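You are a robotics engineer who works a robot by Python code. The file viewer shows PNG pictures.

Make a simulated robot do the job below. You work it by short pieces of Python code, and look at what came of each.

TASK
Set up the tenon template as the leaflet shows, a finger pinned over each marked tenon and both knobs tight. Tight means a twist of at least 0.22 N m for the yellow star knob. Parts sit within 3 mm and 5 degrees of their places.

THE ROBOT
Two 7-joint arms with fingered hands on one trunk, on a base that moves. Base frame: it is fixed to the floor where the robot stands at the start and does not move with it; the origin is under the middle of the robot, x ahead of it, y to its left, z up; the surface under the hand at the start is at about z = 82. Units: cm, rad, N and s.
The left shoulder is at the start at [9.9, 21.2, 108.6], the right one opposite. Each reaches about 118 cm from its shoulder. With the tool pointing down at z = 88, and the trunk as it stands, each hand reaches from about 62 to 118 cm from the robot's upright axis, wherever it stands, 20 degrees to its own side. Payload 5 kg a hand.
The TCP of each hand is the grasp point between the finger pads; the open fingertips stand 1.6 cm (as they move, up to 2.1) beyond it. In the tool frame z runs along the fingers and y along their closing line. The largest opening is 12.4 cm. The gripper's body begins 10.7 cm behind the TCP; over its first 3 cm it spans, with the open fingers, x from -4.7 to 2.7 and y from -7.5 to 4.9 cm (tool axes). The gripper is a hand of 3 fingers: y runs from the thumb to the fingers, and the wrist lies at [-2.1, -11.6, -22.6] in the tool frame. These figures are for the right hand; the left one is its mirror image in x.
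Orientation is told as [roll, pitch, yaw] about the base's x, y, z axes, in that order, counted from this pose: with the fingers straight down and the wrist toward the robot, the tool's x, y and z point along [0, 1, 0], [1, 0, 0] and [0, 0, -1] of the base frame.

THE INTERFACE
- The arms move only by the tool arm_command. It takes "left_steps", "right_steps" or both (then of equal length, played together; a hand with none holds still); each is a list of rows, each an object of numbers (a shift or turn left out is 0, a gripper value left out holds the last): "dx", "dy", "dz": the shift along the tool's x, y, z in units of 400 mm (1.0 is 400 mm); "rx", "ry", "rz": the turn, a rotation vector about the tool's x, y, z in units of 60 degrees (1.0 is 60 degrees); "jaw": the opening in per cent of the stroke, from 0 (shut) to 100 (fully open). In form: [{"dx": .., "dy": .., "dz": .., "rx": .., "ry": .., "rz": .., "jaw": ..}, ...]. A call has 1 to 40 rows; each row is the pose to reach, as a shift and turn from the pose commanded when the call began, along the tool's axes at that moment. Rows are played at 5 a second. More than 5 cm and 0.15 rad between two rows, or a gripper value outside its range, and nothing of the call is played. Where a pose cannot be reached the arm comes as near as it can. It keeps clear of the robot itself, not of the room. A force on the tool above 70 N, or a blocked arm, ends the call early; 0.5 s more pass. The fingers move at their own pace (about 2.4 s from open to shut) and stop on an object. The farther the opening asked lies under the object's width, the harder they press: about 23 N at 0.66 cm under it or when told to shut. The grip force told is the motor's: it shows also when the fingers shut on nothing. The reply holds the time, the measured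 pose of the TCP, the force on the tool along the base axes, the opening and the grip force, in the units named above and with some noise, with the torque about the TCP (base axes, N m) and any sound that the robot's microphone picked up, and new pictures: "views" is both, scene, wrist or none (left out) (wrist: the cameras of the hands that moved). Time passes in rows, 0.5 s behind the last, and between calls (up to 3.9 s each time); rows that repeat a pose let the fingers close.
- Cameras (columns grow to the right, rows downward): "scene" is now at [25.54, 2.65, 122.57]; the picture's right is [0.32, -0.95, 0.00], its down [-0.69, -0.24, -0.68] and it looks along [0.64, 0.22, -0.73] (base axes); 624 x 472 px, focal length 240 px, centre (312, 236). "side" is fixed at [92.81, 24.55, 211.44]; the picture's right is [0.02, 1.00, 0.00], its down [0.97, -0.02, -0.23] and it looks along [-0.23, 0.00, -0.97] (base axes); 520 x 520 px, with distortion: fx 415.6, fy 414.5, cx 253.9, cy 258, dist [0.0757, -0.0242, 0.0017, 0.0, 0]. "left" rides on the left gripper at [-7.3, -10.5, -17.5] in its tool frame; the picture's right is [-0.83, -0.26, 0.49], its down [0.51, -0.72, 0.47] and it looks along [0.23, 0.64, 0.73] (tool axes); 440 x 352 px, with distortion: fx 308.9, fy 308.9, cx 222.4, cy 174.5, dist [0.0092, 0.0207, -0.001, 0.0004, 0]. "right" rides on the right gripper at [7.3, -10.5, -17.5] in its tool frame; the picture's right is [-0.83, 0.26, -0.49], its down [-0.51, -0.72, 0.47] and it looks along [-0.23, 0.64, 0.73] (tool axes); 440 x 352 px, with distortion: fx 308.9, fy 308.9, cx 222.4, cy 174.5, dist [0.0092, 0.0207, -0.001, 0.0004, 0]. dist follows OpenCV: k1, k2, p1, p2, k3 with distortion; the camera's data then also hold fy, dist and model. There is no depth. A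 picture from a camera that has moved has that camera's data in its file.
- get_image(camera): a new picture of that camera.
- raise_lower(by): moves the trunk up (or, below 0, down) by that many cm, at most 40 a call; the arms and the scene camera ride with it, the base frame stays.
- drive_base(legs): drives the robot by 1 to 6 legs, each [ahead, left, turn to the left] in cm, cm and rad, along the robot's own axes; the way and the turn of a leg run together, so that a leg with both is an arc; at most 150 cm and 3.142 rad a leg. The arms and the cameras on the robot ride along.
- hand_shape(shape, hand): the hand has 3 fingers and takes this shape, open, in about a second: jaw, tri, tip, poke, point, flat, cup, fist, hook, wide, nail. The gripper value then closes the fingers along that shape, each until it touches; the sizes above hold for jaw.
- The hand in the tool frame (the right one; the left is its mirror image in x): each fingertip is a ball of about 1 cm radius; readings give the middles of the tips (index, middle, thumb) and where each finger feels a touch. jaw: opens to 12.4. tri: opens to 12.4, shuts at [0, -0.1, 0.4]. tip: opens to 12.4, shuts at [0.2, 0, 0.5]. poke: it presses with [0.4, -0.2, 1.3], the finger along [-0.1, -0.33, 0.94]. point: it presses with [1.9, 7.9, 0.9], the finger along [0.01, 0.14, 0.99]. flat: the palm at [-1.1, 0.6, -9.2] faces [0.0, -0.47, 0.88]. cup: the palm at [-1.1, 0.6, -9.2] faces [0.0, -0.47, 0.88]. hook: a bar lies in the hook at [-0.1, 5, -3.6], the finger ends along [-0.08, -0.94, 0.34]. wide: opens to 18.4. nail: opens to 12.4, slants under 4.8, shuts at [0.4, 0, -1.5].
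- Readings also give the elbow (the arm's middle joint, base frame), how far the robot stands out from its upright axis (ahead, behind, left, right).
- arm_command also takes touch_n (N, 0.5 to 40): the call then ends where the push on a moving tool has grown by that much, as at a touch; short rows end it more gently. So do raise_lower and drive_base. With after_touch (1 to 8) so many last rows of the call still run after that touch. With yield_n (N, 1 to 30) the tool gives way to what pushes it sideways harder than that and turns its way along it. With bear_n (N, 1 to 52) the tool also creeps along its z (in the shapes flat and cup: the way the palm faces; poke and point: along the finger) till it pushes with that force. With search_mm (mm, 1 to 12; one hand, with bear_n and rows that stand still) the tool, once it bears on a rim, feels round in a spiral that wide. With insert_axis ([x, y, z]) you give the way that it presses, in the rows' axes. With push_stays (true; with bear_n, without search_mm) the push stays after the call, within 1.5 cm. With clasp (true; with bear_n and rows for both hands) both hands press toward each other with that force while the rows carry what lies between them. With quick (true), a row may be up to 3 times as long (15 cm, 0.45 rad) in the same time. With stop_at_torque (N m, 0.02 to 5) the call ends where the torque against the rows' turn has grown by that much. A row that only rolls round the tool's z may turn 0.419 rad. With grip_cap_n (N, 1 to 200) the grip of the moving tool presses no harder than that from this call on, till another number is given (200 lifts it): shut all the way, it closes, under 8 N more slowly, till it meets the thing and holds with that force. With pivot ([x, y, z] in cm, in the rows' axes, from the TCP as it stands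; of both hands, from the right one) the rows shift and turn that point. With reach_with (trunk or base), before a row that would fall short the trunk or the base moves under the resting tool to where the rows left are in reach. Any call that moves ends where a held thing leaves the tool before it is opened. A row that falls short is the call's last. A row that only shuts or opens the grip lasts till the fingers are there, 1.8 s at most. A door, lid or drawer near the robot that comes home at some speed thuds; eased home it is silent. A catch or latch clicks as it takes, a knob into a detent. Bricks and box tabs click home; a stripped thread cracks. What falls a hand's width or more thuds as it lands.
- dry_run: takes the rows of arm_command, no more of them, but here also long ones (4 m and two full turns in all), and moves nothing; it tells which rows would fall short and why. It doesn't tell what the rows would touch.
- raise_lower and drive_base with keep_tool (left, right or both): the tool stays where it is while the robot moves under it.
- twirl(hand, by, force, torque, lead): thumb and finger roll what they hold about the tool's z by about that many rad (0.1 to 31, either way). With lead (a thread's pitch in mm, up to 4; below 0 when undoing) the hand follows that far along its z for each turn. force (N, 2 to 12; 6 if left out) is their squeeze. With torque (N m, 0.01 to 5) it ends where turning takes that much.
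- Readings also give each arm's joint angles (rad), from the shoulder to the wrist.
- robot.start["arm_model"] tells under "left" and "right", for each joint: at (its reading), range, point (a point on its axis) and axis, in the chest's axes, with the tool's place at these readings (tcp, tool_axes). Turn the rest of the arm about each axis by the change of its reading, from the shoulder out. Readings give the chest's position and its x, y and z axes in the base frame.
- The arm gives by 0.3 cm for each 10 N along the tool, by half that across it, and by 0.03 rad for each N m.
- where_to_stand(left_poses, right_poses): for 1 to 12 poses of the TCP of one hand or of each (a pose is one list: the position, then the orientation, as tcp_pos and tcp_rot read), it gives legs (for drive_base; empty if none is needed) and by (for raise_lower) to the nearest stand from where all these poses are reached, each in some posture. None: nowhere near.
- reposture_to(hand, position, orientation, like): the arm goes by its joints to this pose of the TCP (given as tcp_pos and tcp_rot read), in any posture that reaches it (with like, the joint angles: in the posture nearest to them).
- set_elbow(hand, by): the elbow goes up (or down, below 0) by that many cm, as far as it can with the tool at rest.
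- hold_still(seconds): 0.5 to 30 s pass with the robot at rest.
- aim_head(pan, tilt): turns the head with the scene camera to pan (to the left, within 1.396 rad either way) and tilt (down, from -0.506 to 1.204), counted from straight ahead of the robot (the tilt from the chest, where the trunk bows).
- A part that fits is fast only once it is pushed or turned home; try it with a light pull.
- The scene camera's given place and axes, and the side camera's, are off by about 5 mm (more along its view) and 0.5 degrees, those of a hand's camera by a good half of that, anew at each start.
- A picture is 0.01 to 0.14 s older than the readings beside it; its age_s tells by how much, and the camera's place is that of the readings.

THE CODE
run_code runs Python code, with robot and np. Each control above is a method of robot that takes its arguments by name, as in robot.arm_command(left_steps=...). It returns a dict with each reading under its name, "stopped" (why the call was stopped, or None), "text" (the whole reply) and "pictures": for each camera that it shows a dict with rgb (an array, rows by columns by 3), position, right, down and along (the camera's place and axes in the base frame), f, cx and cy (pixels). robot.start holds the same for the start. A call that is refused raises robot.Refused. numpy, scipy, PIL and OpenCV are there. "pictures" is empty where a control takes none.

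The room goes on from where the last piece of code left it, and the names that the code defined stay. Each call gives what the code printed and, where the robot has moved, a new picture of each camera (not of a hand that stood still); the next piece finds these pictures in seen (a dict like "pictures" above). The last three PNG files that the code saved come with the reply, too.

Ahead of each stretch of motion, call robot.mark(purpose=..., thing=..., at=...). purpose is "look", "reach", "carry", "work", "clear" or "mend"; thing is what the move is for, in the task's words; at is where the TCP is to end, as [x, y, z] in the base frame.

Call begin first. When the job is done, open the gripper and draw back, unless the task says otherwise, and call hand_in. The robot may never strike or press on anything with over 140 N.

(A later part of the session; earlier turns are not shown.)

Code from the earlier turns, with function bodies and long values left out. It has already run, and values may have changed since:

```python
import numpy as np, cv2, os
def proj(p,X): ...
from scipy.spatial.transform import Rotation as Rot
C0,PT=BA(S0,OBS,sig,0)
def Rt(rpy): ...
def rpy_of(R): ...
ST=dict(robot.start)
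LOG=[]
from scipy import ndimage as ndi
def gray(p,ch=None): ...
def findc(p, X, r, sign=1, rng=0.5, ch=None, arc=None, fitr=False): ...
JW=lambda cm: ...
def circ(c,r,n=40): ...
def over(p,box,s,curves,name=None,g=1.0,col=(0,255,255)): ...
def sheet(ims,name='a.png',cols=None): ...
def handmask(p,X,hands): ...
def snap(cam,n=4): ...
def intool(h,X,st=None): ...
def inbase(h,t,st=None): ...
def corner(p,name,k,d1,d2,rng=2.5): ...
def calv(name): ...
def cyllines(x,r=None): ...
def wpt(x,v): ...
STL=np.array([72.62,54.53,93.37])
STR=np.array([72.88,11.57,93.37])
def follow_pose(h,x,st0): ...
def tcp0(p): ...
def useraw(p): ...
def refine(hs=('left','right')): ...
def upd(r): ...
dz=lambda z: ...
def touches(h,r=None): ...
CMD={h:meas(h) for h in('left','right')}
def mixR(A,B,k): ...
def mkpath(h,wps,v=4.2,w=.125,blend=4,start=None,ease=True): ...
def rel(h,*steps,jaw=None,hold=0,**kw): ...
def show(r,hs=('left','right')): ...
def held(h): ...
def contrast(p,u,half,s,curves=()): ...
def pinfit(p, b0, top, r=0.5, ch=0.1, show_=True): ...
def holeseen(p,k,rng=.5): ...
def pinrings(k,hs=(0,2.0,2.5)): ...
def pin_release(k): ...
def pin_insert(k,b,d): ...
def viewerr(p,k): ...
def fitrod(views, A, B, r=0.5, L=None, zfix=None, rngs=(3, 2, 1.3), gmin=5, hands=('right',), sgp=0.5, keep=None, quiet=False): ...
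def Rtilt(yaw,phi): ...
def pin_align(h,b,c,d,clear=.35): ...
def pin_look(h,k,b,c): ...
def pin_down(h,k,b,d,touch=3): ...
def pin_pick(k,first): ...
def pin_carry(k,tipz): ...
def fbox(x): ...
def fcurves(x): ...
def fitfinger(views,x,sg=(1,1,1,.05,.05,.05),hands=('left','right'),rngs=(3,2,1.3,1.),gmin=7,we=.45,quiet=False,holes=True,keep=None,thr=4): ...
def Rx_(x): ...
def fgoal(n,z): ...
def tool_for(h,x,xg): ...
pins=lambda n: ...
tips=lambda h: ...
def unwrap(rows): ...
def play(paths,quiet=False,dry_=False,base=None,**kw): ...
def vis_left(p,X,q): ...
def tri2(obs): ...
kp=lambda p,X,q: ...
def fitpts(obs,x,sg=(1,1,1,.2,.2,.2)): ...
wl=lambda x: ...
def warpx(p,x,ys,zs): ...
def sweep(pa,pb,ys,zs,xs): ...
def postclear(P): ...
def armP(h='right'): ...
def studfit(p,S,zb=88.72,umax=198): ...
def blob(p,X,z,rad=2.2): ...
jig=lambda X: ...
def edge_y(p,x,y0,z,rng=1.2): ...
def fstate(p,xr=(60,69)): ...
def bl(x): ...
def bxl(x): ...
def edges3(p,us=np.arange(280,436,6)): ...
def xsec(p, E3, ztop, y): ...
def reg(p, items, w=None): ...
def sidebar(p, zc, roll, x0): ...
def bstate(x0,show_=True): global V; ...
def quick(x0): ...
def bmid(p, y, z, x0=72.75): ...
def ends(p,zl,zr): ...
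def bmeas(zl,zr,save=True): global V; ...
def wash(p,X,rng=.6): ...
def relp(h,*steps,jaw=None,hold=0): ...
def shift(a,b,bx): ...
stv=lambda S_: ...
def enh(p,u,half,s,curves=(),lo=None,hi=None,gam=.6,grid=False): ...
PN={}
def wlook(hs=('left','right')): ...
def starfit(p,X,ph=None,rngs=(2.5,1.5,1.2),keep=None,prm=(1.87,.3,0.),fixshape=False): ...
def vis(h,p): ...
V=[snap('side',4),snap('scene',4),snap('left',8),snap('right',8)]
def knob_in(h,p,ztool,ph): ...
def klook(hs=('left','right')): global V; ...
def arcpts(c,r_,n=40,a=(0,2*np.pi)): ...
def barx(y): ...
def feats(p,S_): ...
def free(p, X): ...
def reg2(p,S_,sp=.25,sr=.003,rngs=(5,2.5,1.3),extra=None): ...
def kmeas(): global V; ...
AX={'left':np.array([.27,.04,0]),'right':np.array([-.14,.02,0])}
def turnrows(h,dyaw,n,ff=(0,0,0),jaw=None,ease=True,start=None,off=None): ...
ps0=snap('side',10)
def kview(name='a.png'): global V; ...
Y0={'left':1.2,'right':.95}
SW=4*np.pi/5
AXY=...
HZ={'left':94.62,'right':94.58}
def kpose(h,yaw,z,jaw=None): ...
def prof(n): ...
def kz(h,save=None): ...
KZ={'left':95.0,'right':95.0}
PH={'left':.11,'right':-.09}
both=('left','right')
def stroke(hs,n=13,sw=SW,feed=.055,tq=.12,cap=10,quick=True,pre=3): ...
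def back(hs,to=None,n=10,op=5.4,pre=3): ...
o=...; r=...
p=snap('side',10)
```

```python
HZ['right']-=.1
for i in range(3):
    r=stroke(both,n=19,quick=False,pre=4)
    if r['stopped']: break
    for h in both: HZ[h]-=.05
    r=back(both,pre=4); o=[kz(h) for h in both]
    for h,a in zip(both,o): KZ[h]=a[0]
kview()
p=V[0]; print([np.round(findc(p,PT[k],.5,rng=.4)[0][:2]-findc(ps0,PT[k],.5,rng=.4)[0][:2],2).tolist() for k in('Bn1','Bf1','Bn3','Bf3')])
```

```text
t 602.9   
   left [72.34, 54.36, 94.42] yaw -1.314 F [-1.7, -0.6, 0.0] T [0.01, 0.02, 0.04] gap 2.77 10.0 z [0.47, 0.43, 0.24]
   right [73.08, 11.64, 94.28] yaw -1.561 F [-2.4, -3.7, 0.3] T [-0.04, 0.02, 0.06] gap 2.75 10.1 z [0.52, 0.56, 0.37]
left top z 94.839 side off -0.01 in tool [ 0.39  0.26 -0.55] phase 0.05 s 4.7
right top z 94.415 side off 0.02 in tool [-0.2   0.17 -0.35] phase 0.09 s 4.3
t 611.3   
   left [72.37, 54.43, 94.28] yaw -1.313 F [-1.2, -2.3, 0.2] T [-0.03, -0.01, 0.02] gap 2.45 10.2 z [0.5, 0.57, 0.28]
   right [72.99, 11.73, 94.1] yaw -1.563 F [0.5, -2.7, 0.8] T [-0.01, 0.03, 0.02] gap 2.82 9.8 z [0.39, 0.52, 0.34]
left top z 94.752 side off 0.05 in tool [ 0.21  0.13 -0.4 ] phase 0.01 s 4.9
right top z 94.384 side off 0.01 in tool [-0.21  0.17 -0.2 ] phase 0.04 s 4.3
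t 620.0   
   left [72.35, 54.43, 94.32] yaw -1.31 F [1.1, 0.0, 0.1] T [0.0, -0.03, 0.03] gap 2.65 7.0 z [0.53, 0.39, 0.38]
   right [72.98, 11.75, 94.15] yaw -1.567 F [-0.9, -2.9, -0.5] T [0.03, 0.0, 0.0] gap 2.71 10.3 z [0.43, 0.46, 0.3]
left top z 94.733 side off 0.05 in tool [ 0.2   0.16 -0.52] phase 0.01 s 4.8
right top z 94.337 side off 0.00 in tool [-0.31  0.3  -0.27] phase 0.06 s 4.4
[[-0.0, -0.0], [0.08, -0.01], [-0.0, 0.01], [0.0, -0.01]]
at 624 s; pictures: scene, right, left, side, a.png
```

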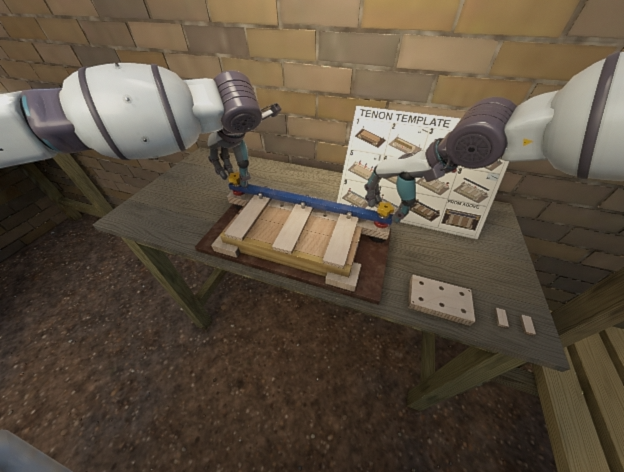

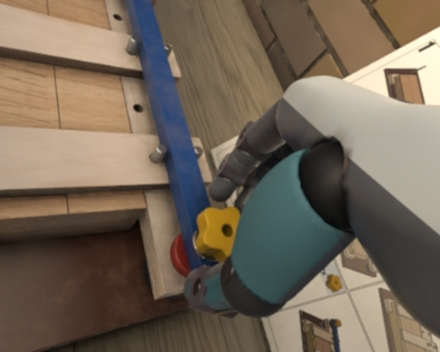

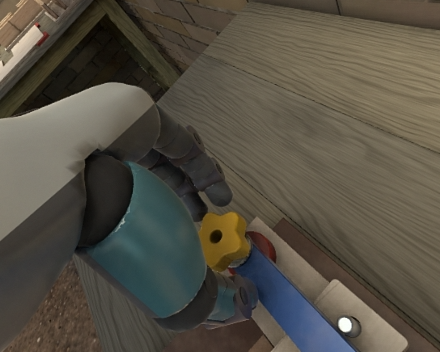

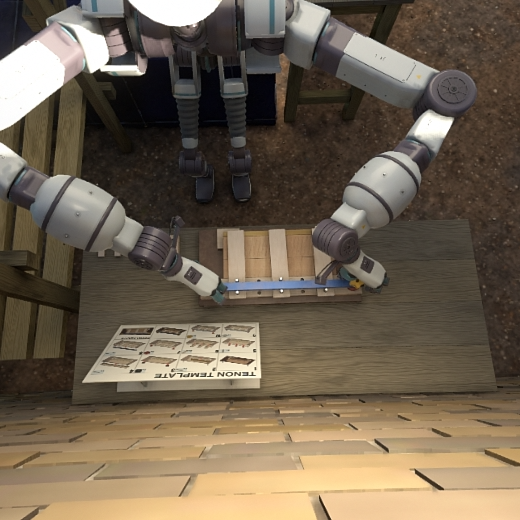

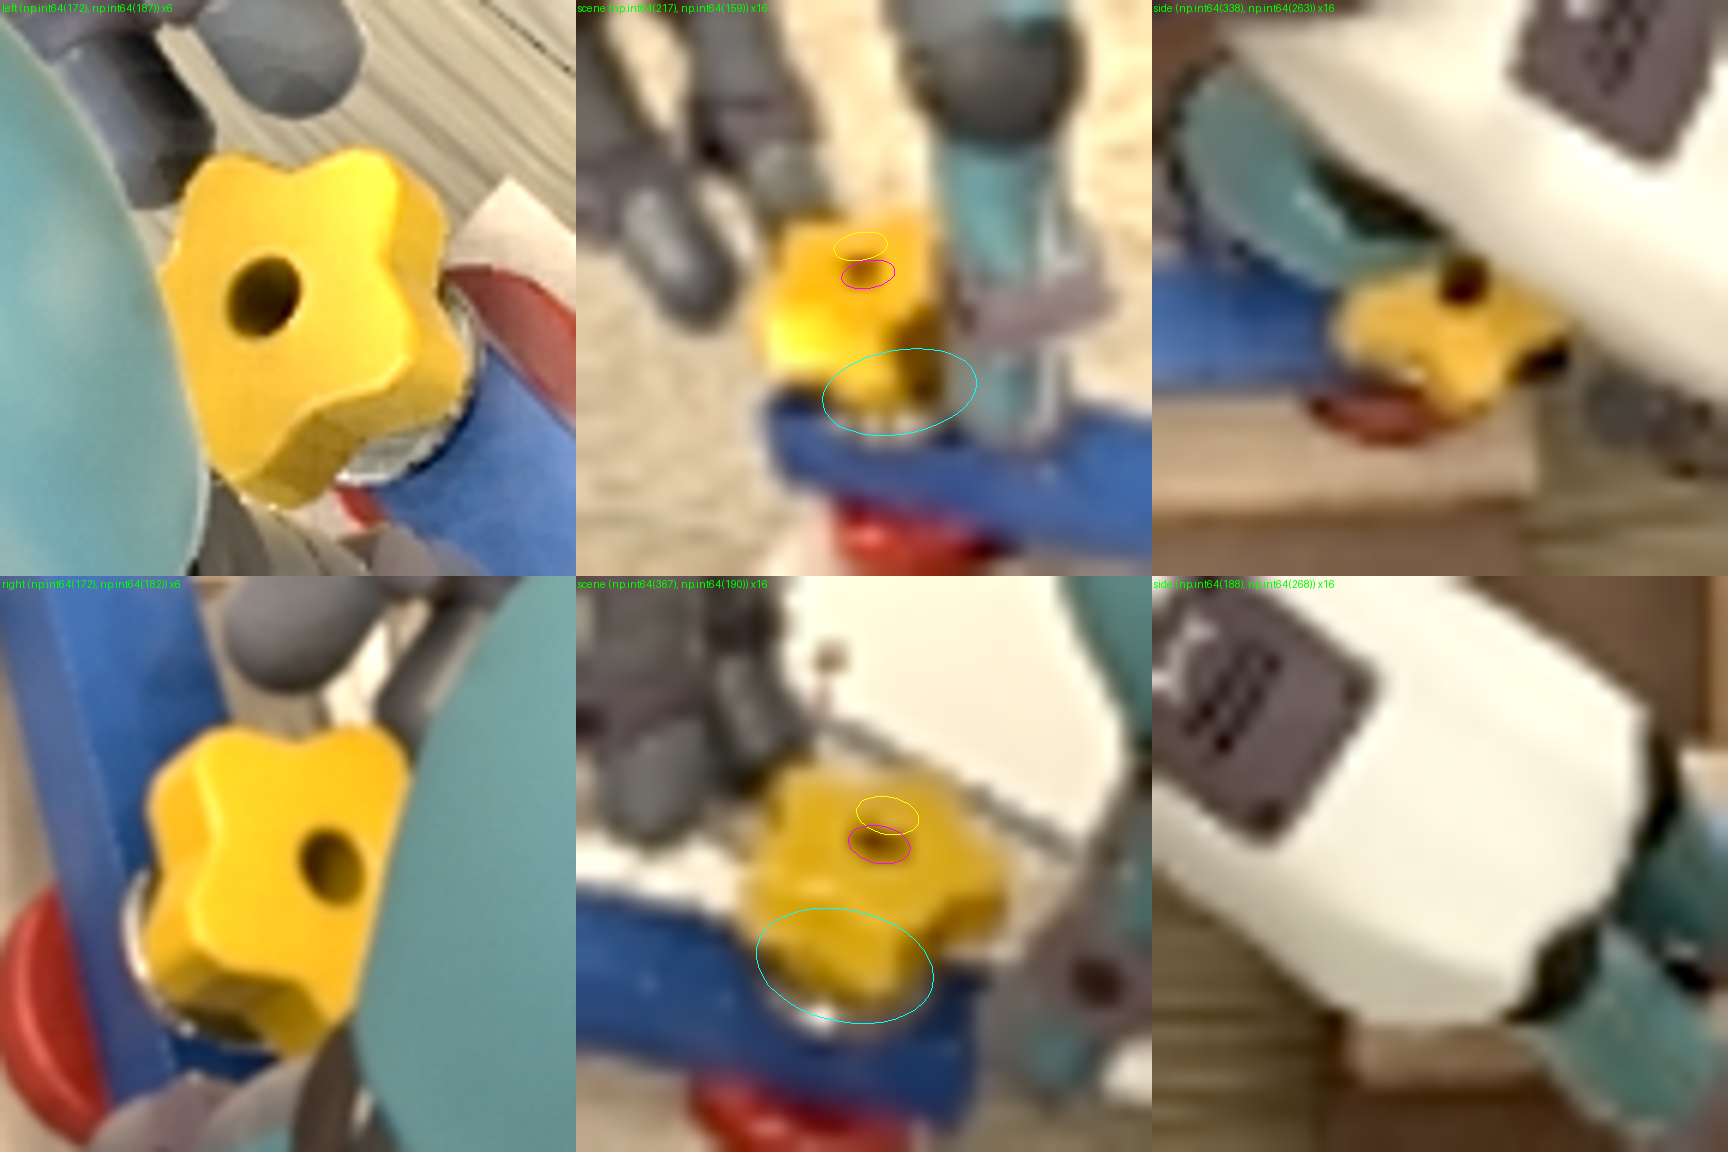

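```python
for i in range(4):
    r=stroke(both,n=19,quick=False,pre=4,tq=.11)
    if r['stopped']: break
    for h in both: HZ[h]-=.05
    r=back(both,pre=4); o=[kz(h) for h in both]
    for h,a in zip(both,o): KZ[h]=a[0]
print(r['text'])
kview()
```

```text
t 628.9   
   left [72.3, 54.36, 94.12] yaw -1.315 F [-1.2, 0.0, 0.9] T [0.06, -0.04, 0.01] gap 2.44 7.2 z [0.49, 0.44, 0.45]
   right [73.1, 11.66, 94.09] yaw -1.566 F [-0.7, -3.3, 0.2] T [-0.03, 0.02, 0.06] gap 2.43 9.6 z [0.62, 0.34, 0.27]
left top z 94.611 side off 0.04 in tool [ 0.38  0.07 -0.34] phase 0.02 s 4.6
right top z 94.400 side off -0.04 in tool [ 0.01  0.01 -0.41] phase 0.05 s 4.3
t 637.4   
   left [72.43, 54.41, 94.23] yaw -1.314 F [4.3, -1.7, -0.6] T [-0.05, -0.07, 0.03] gap 2.24 10.4 z [0.39, 0.73, 0.42]
   right [73.06, 11.75, 93.98] yaw -1.559 F [-1.1, -1.8, 0.5] T [-0.02, -0.01, 0.05] gap 2.62 10.4 z [0.52, 0.48, 0.3]
left top z 94.526 side off 0.06 in tool [ 0.3   0.19 -0.49] phase 0.05 s 4.8
right top z 94.217 side off 0.02 in tool [-0.16  0.06 -0.25] phase 0.08 s 4.3
t 644.8 STOP stopped in row 13 (right hand): the torque grew by the amount asked; the commanded pose is now the measured one 
   left [72.52, 54.22, 94.1] yaw 0.135 F [-1.1, -2.5, -0.8] T [-0.01, -0.04, 0.09] gap 3.11 10.5 z [0.4, 0.53, 0.32]
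   right [72.68, 11.89, 93.92] yaw -0.114 F [1.8, -1.0, 0.1] T [0.03, 0.05, 0.09] gap 2.77 9.8 z [0.5, 0.48, 0.35]
clock: 644.8
left_tcp_pos: [72.56, 54.28, 94.14]
left_tcp_rot: [0.009, 0.004, 0.133]
left_contact_force: [-1.1, -2.5, -0.8]
left_ft_torque: [-0.01, -0.04, 0.09]
left_finger_gap: 3.11
left_grip_force: 10.5
left_shape: jaw
left_fingertips: [[-0.91, 2.39, 0.37], [1.59, 2.47, 0.52], [-0.12, -2.6, 0.27]]
left_touch: [[-0.84, 1.48, 0.4], [1.07, 1.83, 0.53], [0.35, -1.91, 0.32]]
left_joint angles: [2.032, 1.333, -1.538, 1.948, 1.059, -1.096, 0.873]
left_elbow: [22.58, 77.47, 117.9]
right_tcp_pos: [72.6, 11.77, 93.85]
right_tcp_rot: [0.009, 0.0, -0.114]
right_contact_force: [1.8, -1.0, 0.1]
right_ft_torque: [0.03, 0.05, 0.09]
right_finger_gap: 2.77
right_grip_force: 9.8
right_shape: jaw
right_fingertips: [[0.82, 2.43, 0.53], [-1.58, 2.07, 0.43], [-0.11, -2.56, 0.29]]
right_touch: [[0.21, 1.93, 0.5], [-1.18, 1.46, 0.48], [0.32, -1.77, 0.35]]
right_joint angles: [2.489, 0.44, -2.077, 1.963, -2.059, 1.189, -1.347]
right_elbow: [50.14, -28.29, 134.2]
left joints allow a turn about the tool's z of: [3.491, -2.269]
right joints allow a turn about the tool's z of: [5.061, -1.047]
trunk travel left (down, up): [-38.5, 17.9]
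robot x, y, heading: [0.11, 10.12, 0.001]
stands out: [79.9, 27.5, 74.8, 47.4]
chest position: [6.4, 10.33, 120.05]
chest axes: [[0.8603, 0.001, -0.5098], [-0.001, 1.0, 0.0004], [0.5098, 0.0002, 0.8603]]
head pan, tilt: [0.328, 0.822]
stopped in row 13 (right hand): the torque grew by the amount asked; the commanded pose is now the measured one
at 645 s; pictures: scene, right, left, side, a.png
```

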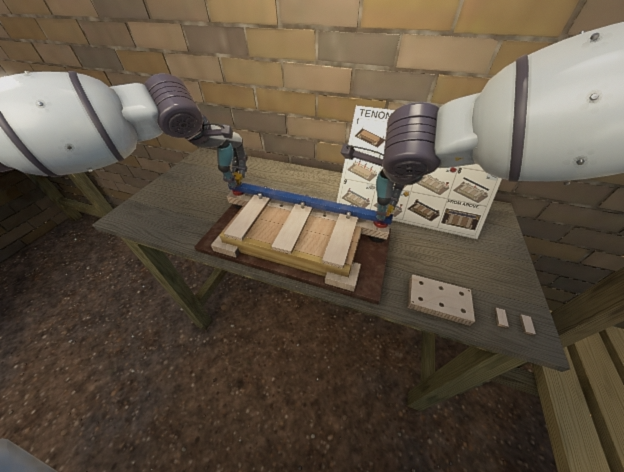

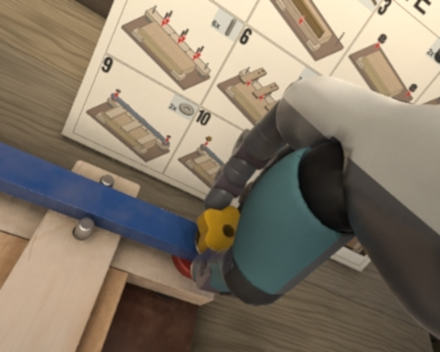

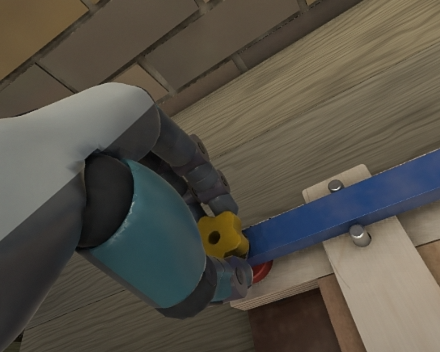

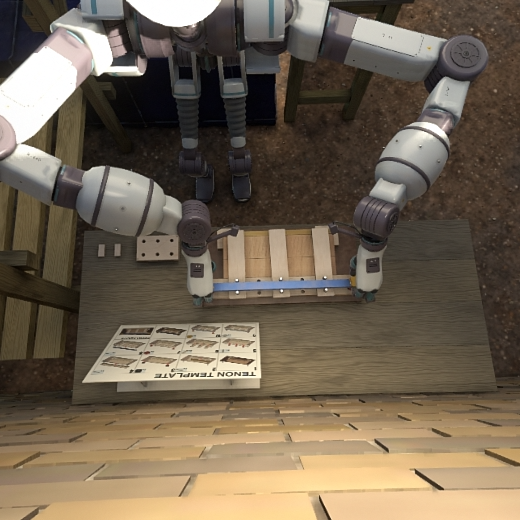

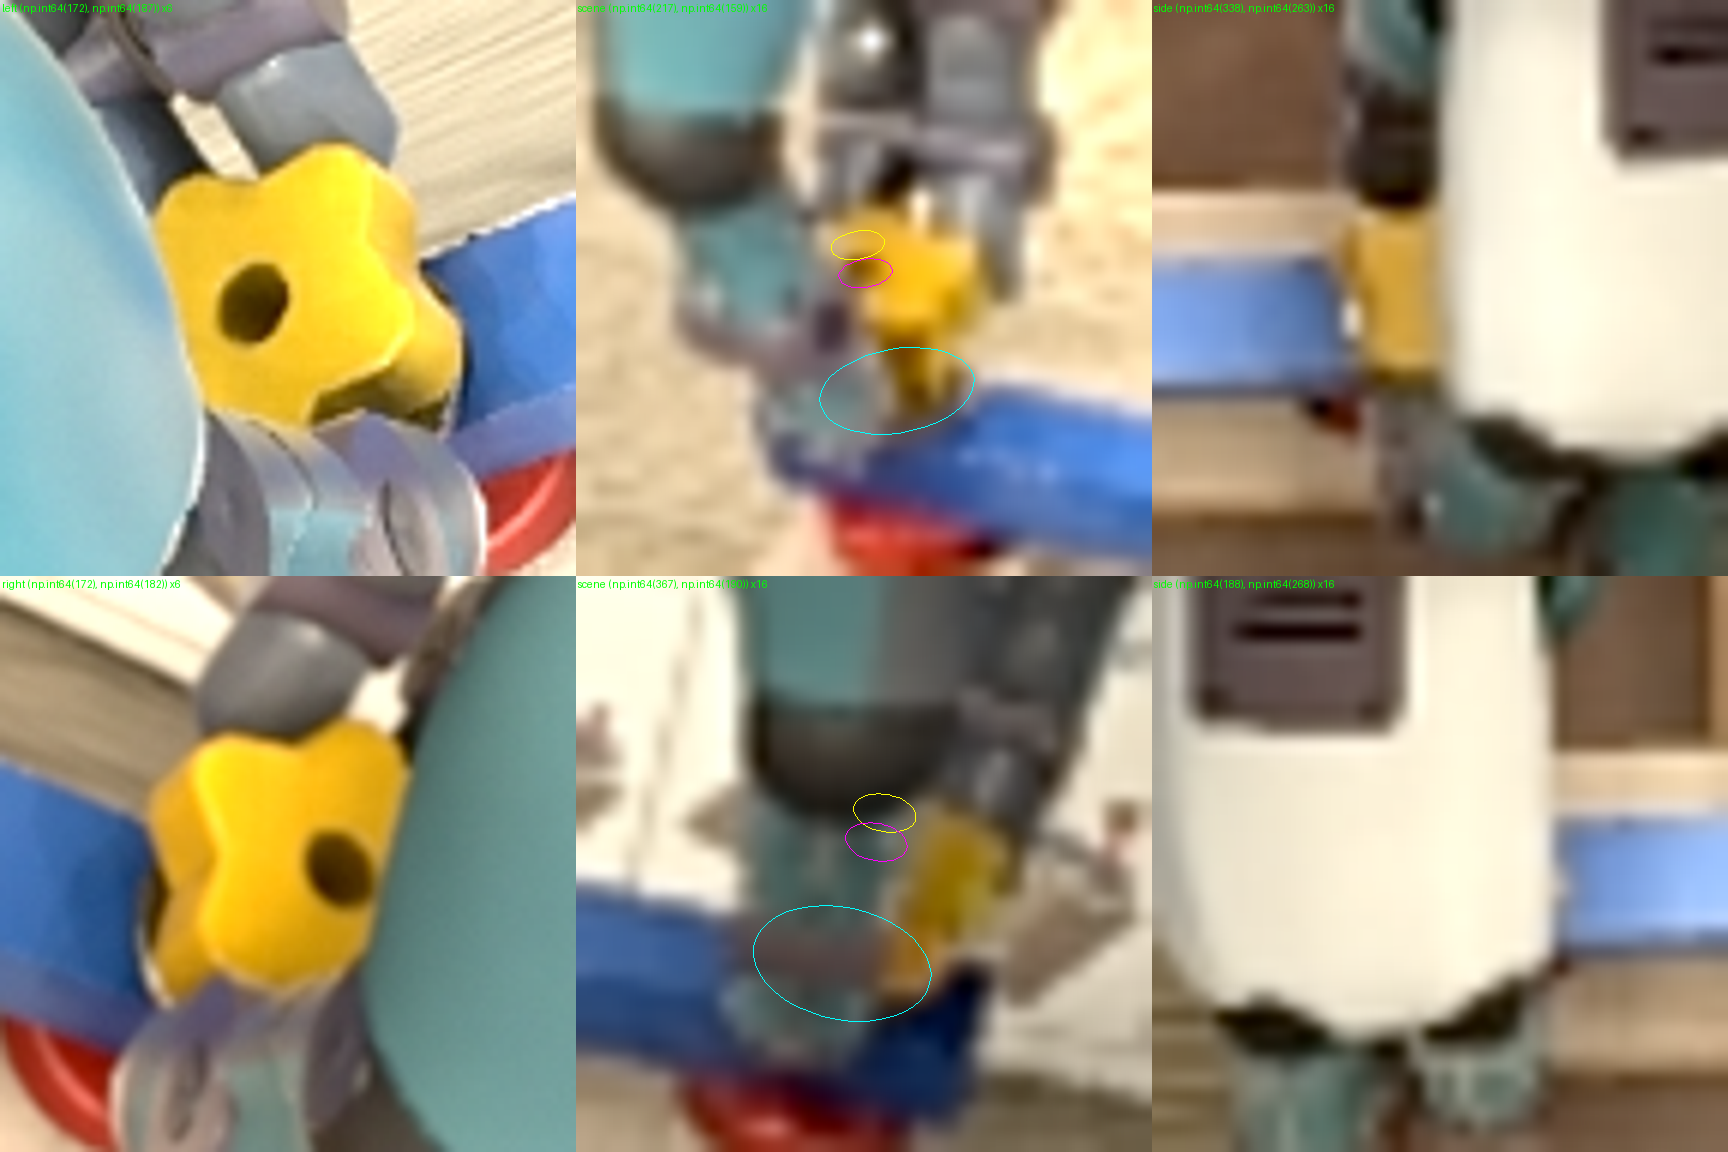

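```python
def phase(h):
    p=snap(h,5); import io,contextlib
    c=findc(p,inbase(h,np.r_[AX[h][:2],-.35]),.47,rng=.6)[0]; yaw=ST[h+'_tcp_rot'][2]
    g=ndi.spline_filter(gray(p,(1,.3,-1.3)),3); best=None
    with contextlib.redirect_stdout(io.StringIO()):
        v,cv=starfit(p,c,ph=yaw+PH[h]+LAG[h],rngs=(4,2.5,1.5),prm=(1.818,.262,0.007),fixshape=True,keep=lambda P2,T:((np.c_[T[:,1],-T[:,0]]@(P2[0]-p['position'])[:2])>0)&handmask(p,P2,(h,)))
    LAG[h]=float(v[2]-yaw-PH[h]); print('   ',h,'yaw %.3f knob angle %.3f lag %.3f'%(yaw,v[2],LAG[h])); return enh(p,proj(p,c)[0],48,9,[cv],gam=.8)
LAG={'left':.25,'right':.2}
for h in both: phase(h)
robot.mark(purpose='work',thing='yellow star knobs (tighten)',at=[72.8,11.8,93.9])
r=play({h:[(CMD[h][0],CMD[h][1],0)]*2 for h in both},grip_cap_n=200)
ims=[phase(h) for h in both]
def tighten(h,ang,step,tq):
    n=int(np.ceil(ang/step)); y1=rpy_of(CMD[h][1])[2]; z1=CMD[h][0][2]; d=CMD[h][0]-kpose(h,y1,z1)[0]; P_=[]
    for t in np.arange(1,n+1)/n:
        q=kpose(h,y1-ang*t,z1-.02*ang*t,0); P_.append((q[0]+d,Rot.from_rotvec([0,0,-ang*t]).as_matrix()@CMD[h][1],0))
    r=play({h:P_},stop_at_torque=tq); return r
T0=r['right_ft_torque'][2]
r=tighten('right',.8,.04,max(.05,.31-T0)); ims.append(phase('right'))
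sheet(ims,'a.png',2)
```

```text
left yaw 0.135 knob angle 0.412 lag 0.167
    right yaw -0.114 knob angle -0.071 lag 0.134
t=645.4
 l pos [72.52, 54.21, 94.07] rot [0.008, 0.003, 0.136] F [-0.9, -2.1, 0.1] T [0.02, -0.01, 0.17] gap 3.1/22.7 elb [23, 77, 118] tips [[-0.84,2.19,0.34],[1.58,2.52,0.44],[-0.17,-2.46,0.26]]
 r pos [72.62, 11.81, 93.86] rot [0.006, -0.002, -0.113] F [-0.7, -1.5, -0.2] T [0.01, -0.05, 0.15] gap 2.71/22.8 elb [50, -28, 134] tips [[1.02,2.21,0.44],[-1.58,2.07,0.43],[-0.08,-2.42,0.33]]
  | left_mean force: [-1.03, -1.89, 0.16] | left_touch: [[-0.81, 1.51, 0.4], [1.15, 1.92, 0.4], [0.34, -1.81, 0.32]] | right_mean force: [0.26, -0.49, -0.21] | right_touch: [[0.42, 1.75, 0.33], [-1.21, 1.49, 0.5], [0.19, -1.74, 0.35]]
    left yaw 0.136 knob angle 0.425 lag 0.179
    right yaw -0.113 knob angle -0.066 lag 0.137
t=650.1 STOP: stopped in row 14 (right hand): the torque grew by the amount asked; t
 r pos [72.82, 11.89, 93.91] rot [0.012, -0.003, -0.604] F [1.5, -1.0, -0.1] T [-0.03, -0.05, 0.27] gap 2.43/23.0 elb [52, -23, 134] tips [[0.97,2.02,0.45],[-1.62,2.01,0.56],[-0.08,-2.42,0.33]]
  | right_touch: [[0.41, 1.8, 0.51], [-1.34, 1.54, 0.48], [0.22, -1.6, 0.29]]
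    right yaw -0.604 knob angle -0.540 lag 0.155
at 650 s; pictures: scene, right, side, a.png
```

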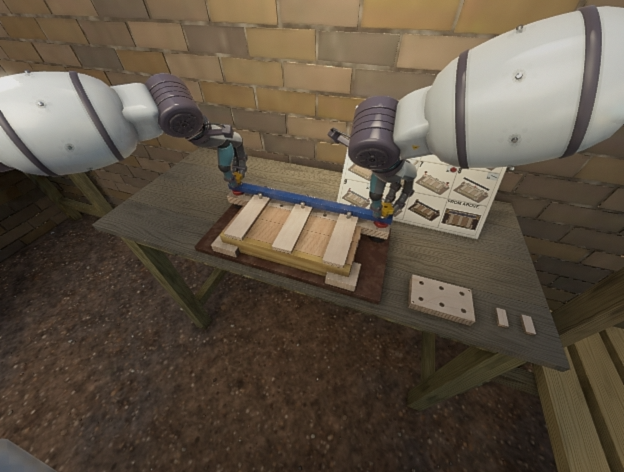

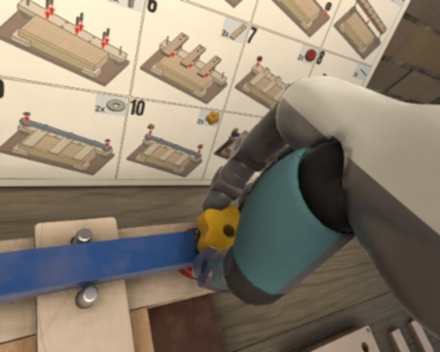

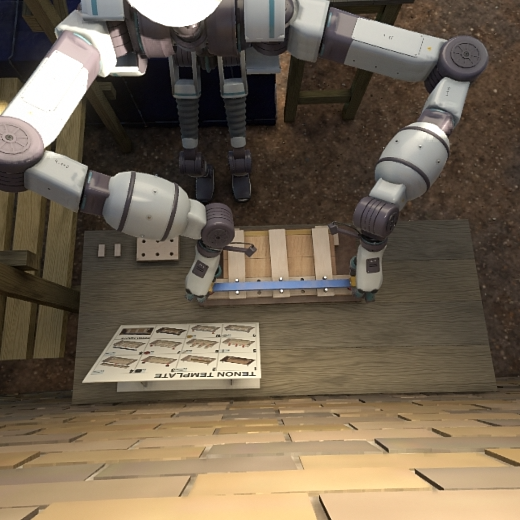

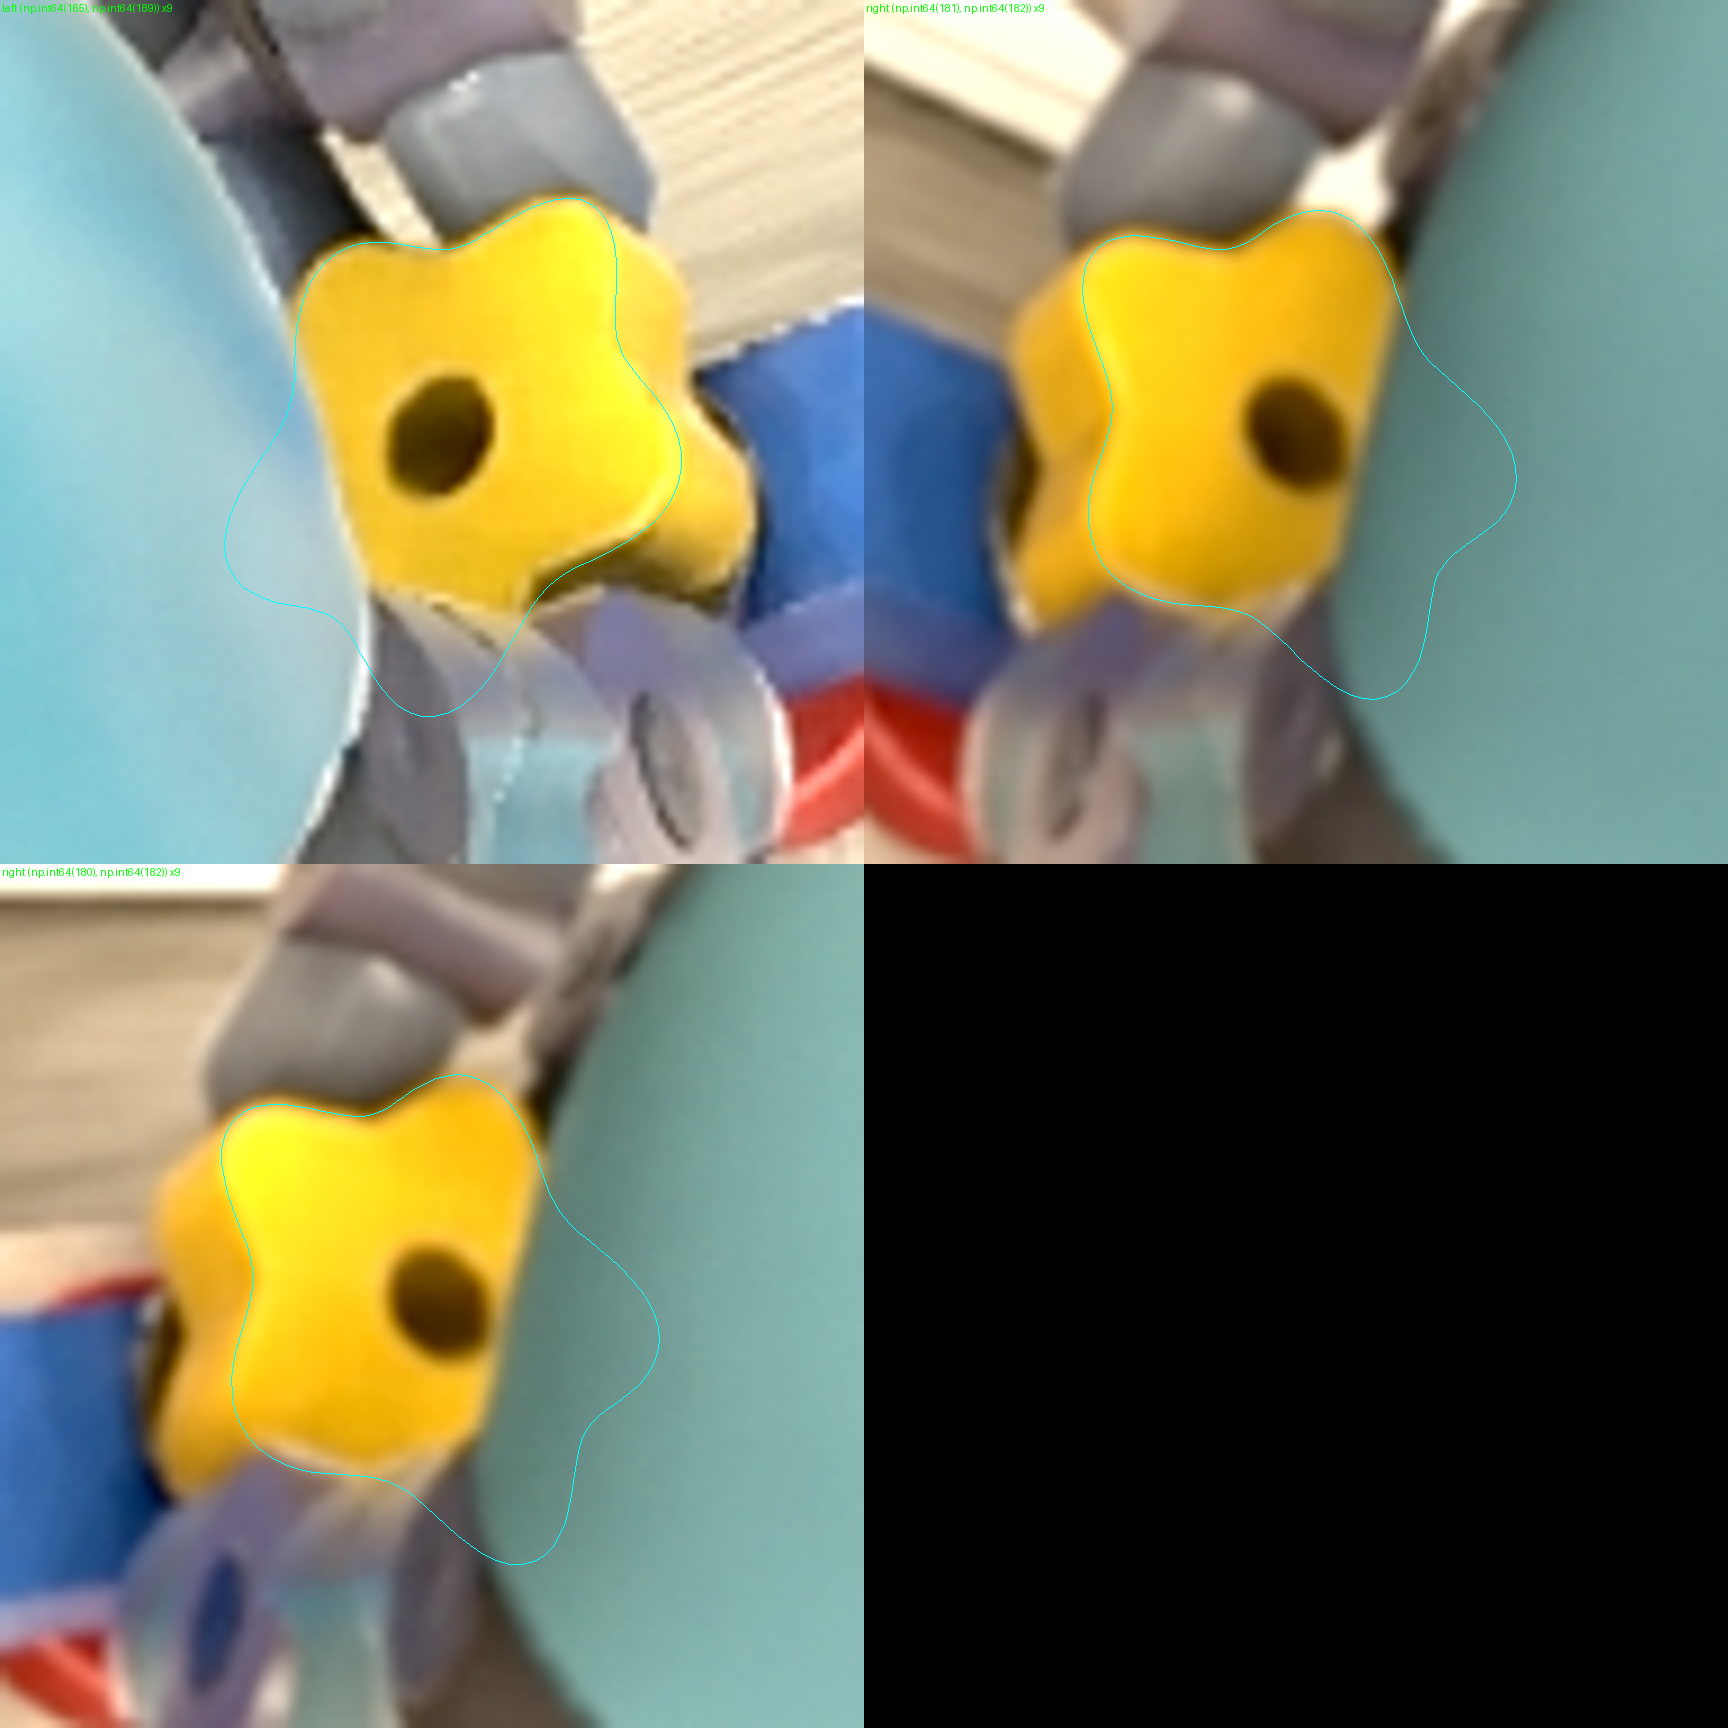

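```python
r=tighten('right',.2,.04,.09); ims=[phase('right')]
T0=r['left_ft_torque'][2]; print('left T0',T0)
r=tighten('left',.72,.04,.34-.17); ims.append(phase('left'))
Ts=[]
for i in range(3):
    r=upd(robot.hold_still(seconds=.5)); Ts.append([r['left_ft_torque'][2],r['right_ft_torque'][2]])
print(Ts); show(r)
sheet(ims,'a.png',2)
```

```text
t=651.8 STOP: stopped in row 4 (right hand): the torque grew by the amount asked; th
 r pos [72.83, 11.78, 93.94] rot [0.011, -0.005, -0.709] F [0.2, 0.4, 0.5] T [-0.05, -0.05, 0.32] gap 2.45/23.6 elb [53, -22, 134] tips [[0.97,2.02,0.45],[-1.5,2.03,0.56],[-0.08,-2.42,0.33]]
  | right_touch: [[0.4, 1.83, 0.51], [-1.2, 1.49, 0.5], [0.19, -1.75, 0.26]]
    right yaw -0.709 knob angle -0.645 lag 0.154
left T0 0.18
t=657.0 STOP: stopped in row 16 (left hand): the torque grew by the amount asked; th
 l pos [72.43, 54.19, 94.0] rot [0.013, 0.008, -0.442] F [-0.5, -1.1, 0.4] T [-0.01, 0.0, 0.31] gap 2.86/23.2 elb [22, 77, 118] tips [[-0.81,2.22,0.38],[1.59,2.37,0.41],[-0.17,-2.46,0.26]]
  | left_touch: [[-0.83, 1.43, 0.35], [1.19, 1.89, 0.43], [0.29, -1.79, 0.29]]
    left yaw -0.442 knob angle -0.139 lag 0.193
[[0.3, 0.32], [0.34, 0.35], [0.36, 0.34]]
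t=658.6
 l pos [72.42, 54.19, 94.0] rot [0.012, 0.008, -0.442] F [-2.1, -1.9, 0.2] T [-0.01, -0.01, 0.36] gap 2.85/23.1 elb [22, 77, 118] tips [[-0.81,2.22,0.38],[1.61,2.55,0.44],[-0.17,-2.46,0.26]]
 r pos [72.93, 11.8, 93.93] rot [0.011, -0.006, -0.698] F [0.1, 0.7, 0.3] T [0.0, -0.01, 0.34] gap 2.48/23.5 elb [52, -22, 134] tips [[0.97,2.02,0.45],[-1.5,2.03,0.56],[-0.09,-2.52,0.3]]
  | left_mean force: [-1.47, -1.81, 0.19] | left_touch: [[-0.78, 1.57, 0.38], [1.21, 1.94, 0.35], [0.29, -1.81, 0.34]] | right_mean force: [0.35, 0.11, -0.19] | right_touch: [[0.4, 1.81, 0.51], [-1.22, 1.43, 0.56], [0.38, -1.77, 0.28]]
at 659 s; pictures: scene, right, left, side, a.png
```

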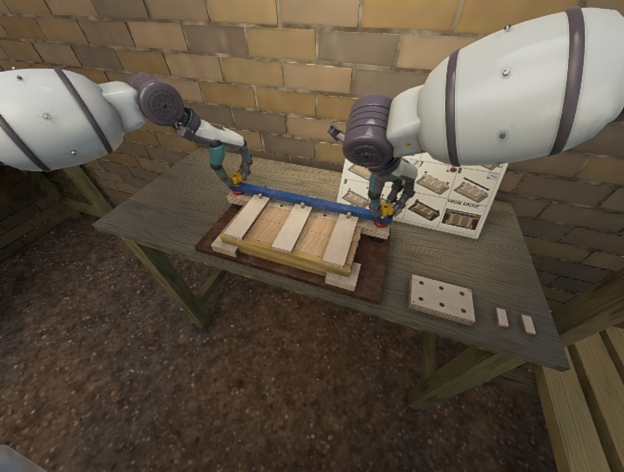

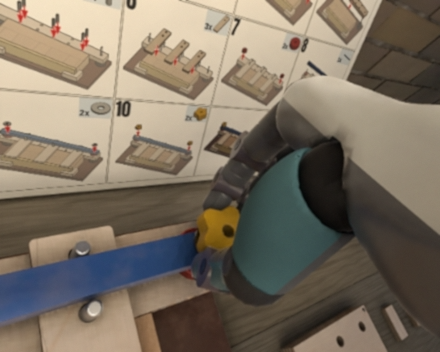

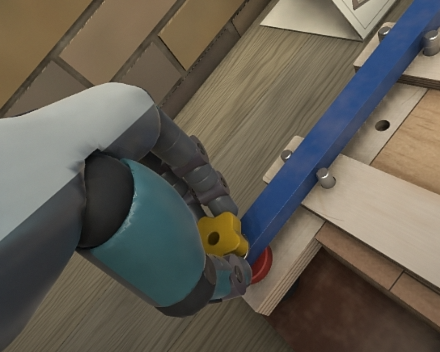

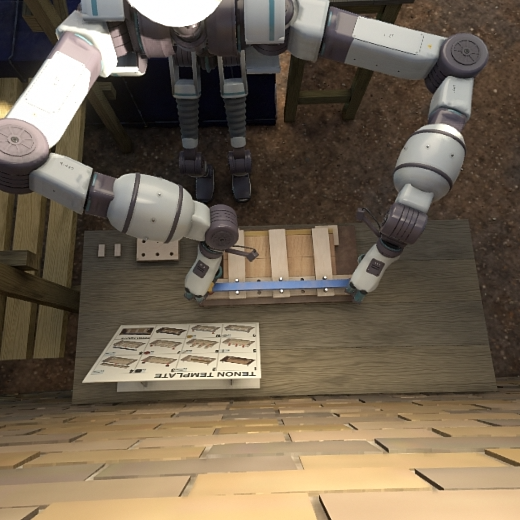

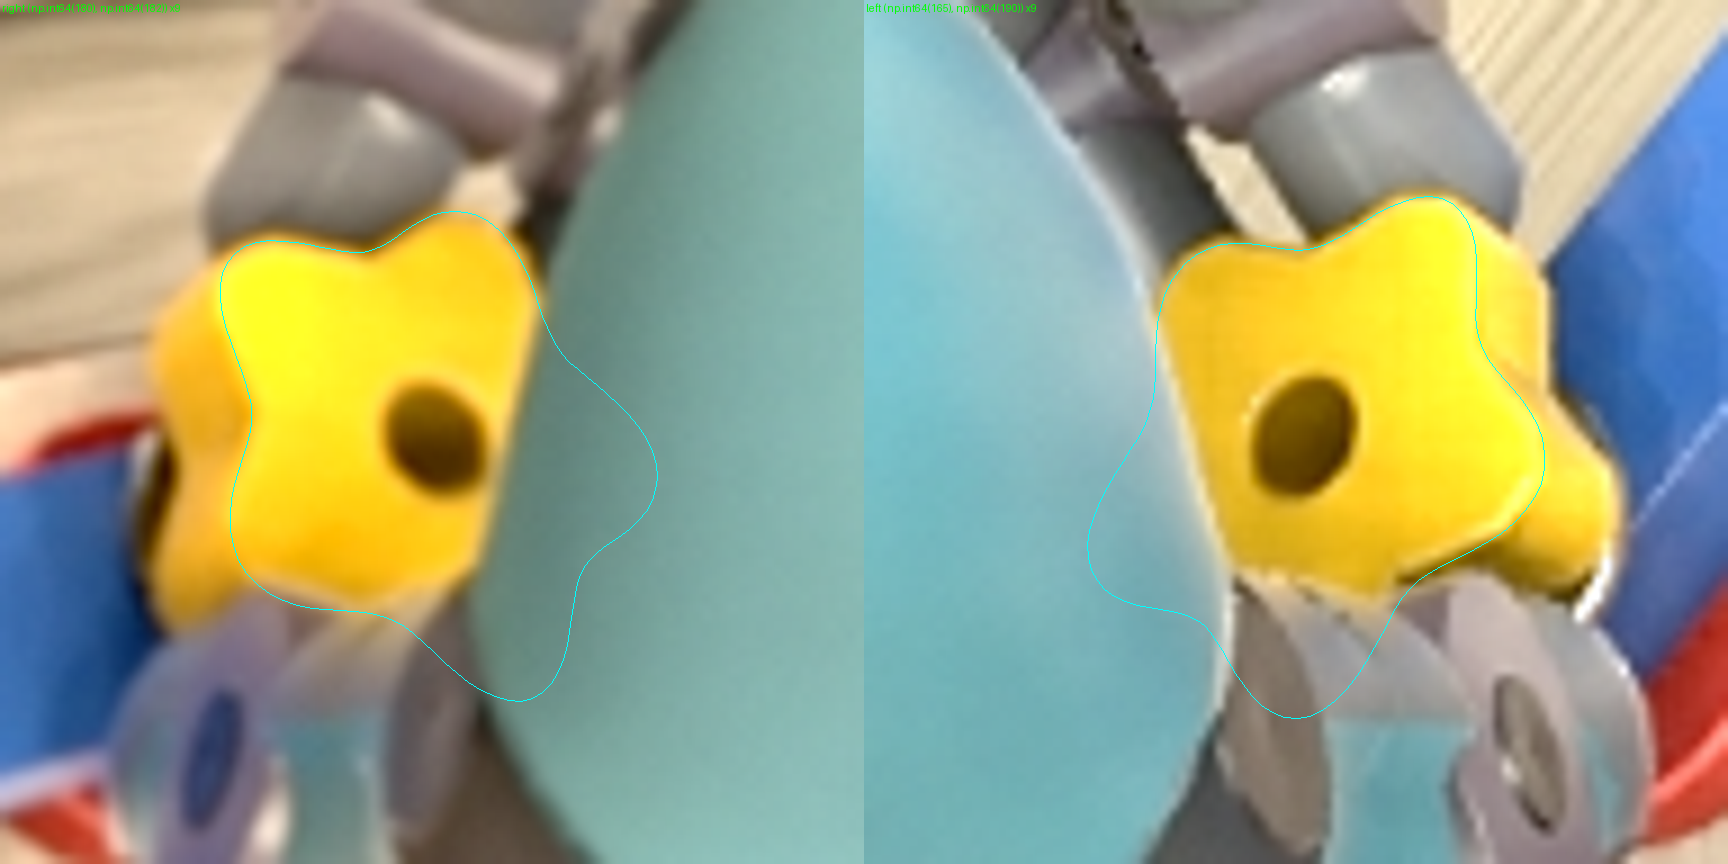

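```python
robot.mark(purpose='clear',thing='yellow star knobs',at=[62,-4,106])
r=play({h:[(CMD[h][0],CMD[h][1],JW(6.2))] for h in both},quiet=True)
print(touches('left'),touches('right'),r['left_ft_torque'],r['right_ft_torque'],r['left_finger_gap'],r['right_finger_gap'])
ims=[phase(h) for h in both]
cl,cr=CMD['left'][0],CMD['right'][0]
pl=mkpath('left',[((cl[0],cl[1],101),(0,0,-.44),JW(8)),((62,68,106),(0,0,-.1),JW(8))],v=3.2,blend=2.5)
pr=mkpath('right',[((cr[0],cr[1],101),(0,0,-.7),JW(8)),((63,-4,106),(0,0,-.1),JW(8))],v=3.4,blend=2.5)
print(play({'left':pl,'right':pr},dry_=True))
r=play({'left':pl,'right':pr}); print(postclear(armP()))
ps=snap('side',16); qs=snap('scene',16)
print(fstate(ps,(58,69)),fstate(ps,(62,69)))
over(ps,(190,215,375,315),10,[],'a.png',1.15)
over(qs,(185,165,405,310),8,[],'b.png',1.2)
print([l['heard'] for l in LOG if l.get('heard')])
```

```text
[None, None, None] [None, None, None] [-0.02, 0.01, 0.0] [-0.02, -0.01, 0.02] 6.13 6.09
    left yaw -0.451 knob angle -0.147 lag 0.193
    right yaw -0.709 knob angle -0.635 lag 0.164
every row is in reach
t=662.5
 l pos [61.92, 67.9, 106.06] rot [-0.004, -0.005, -0.104] F [-0.4, 0.4, -0.3] T [0.01, 0.01, 0.03] gap 7.99/0.0 elb [8, 80, 120] tips [[-0.76,4.95,0.5],[1.51,4.93,0.49],[0.0,-5.09,0.52]]
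 r pos [62.9, -3.91, 105.92] rot [-0.001, -0.002, -0.098] F [-0.2, -0.2, 0.0] T [-0.01, 0.01, -0.01] gap 7.74/0.2 elb [37, -46, 135] tips [[0.96,4.94,0.42],[-1.58,4.85,0.52],[-0.1,-5.16,0.28]]
19.84696222262068
{0: (0.1, 0.006), 2: (-0.03, 0.012), 4: (0.01, 0.01)} {0: (0.1, 0.008), 2: (-0.03, 0.022), 4: (0.02, 0.004)}
['thud']
at 663 s; pictures: scene, right, left, side, a.png, b.png
```

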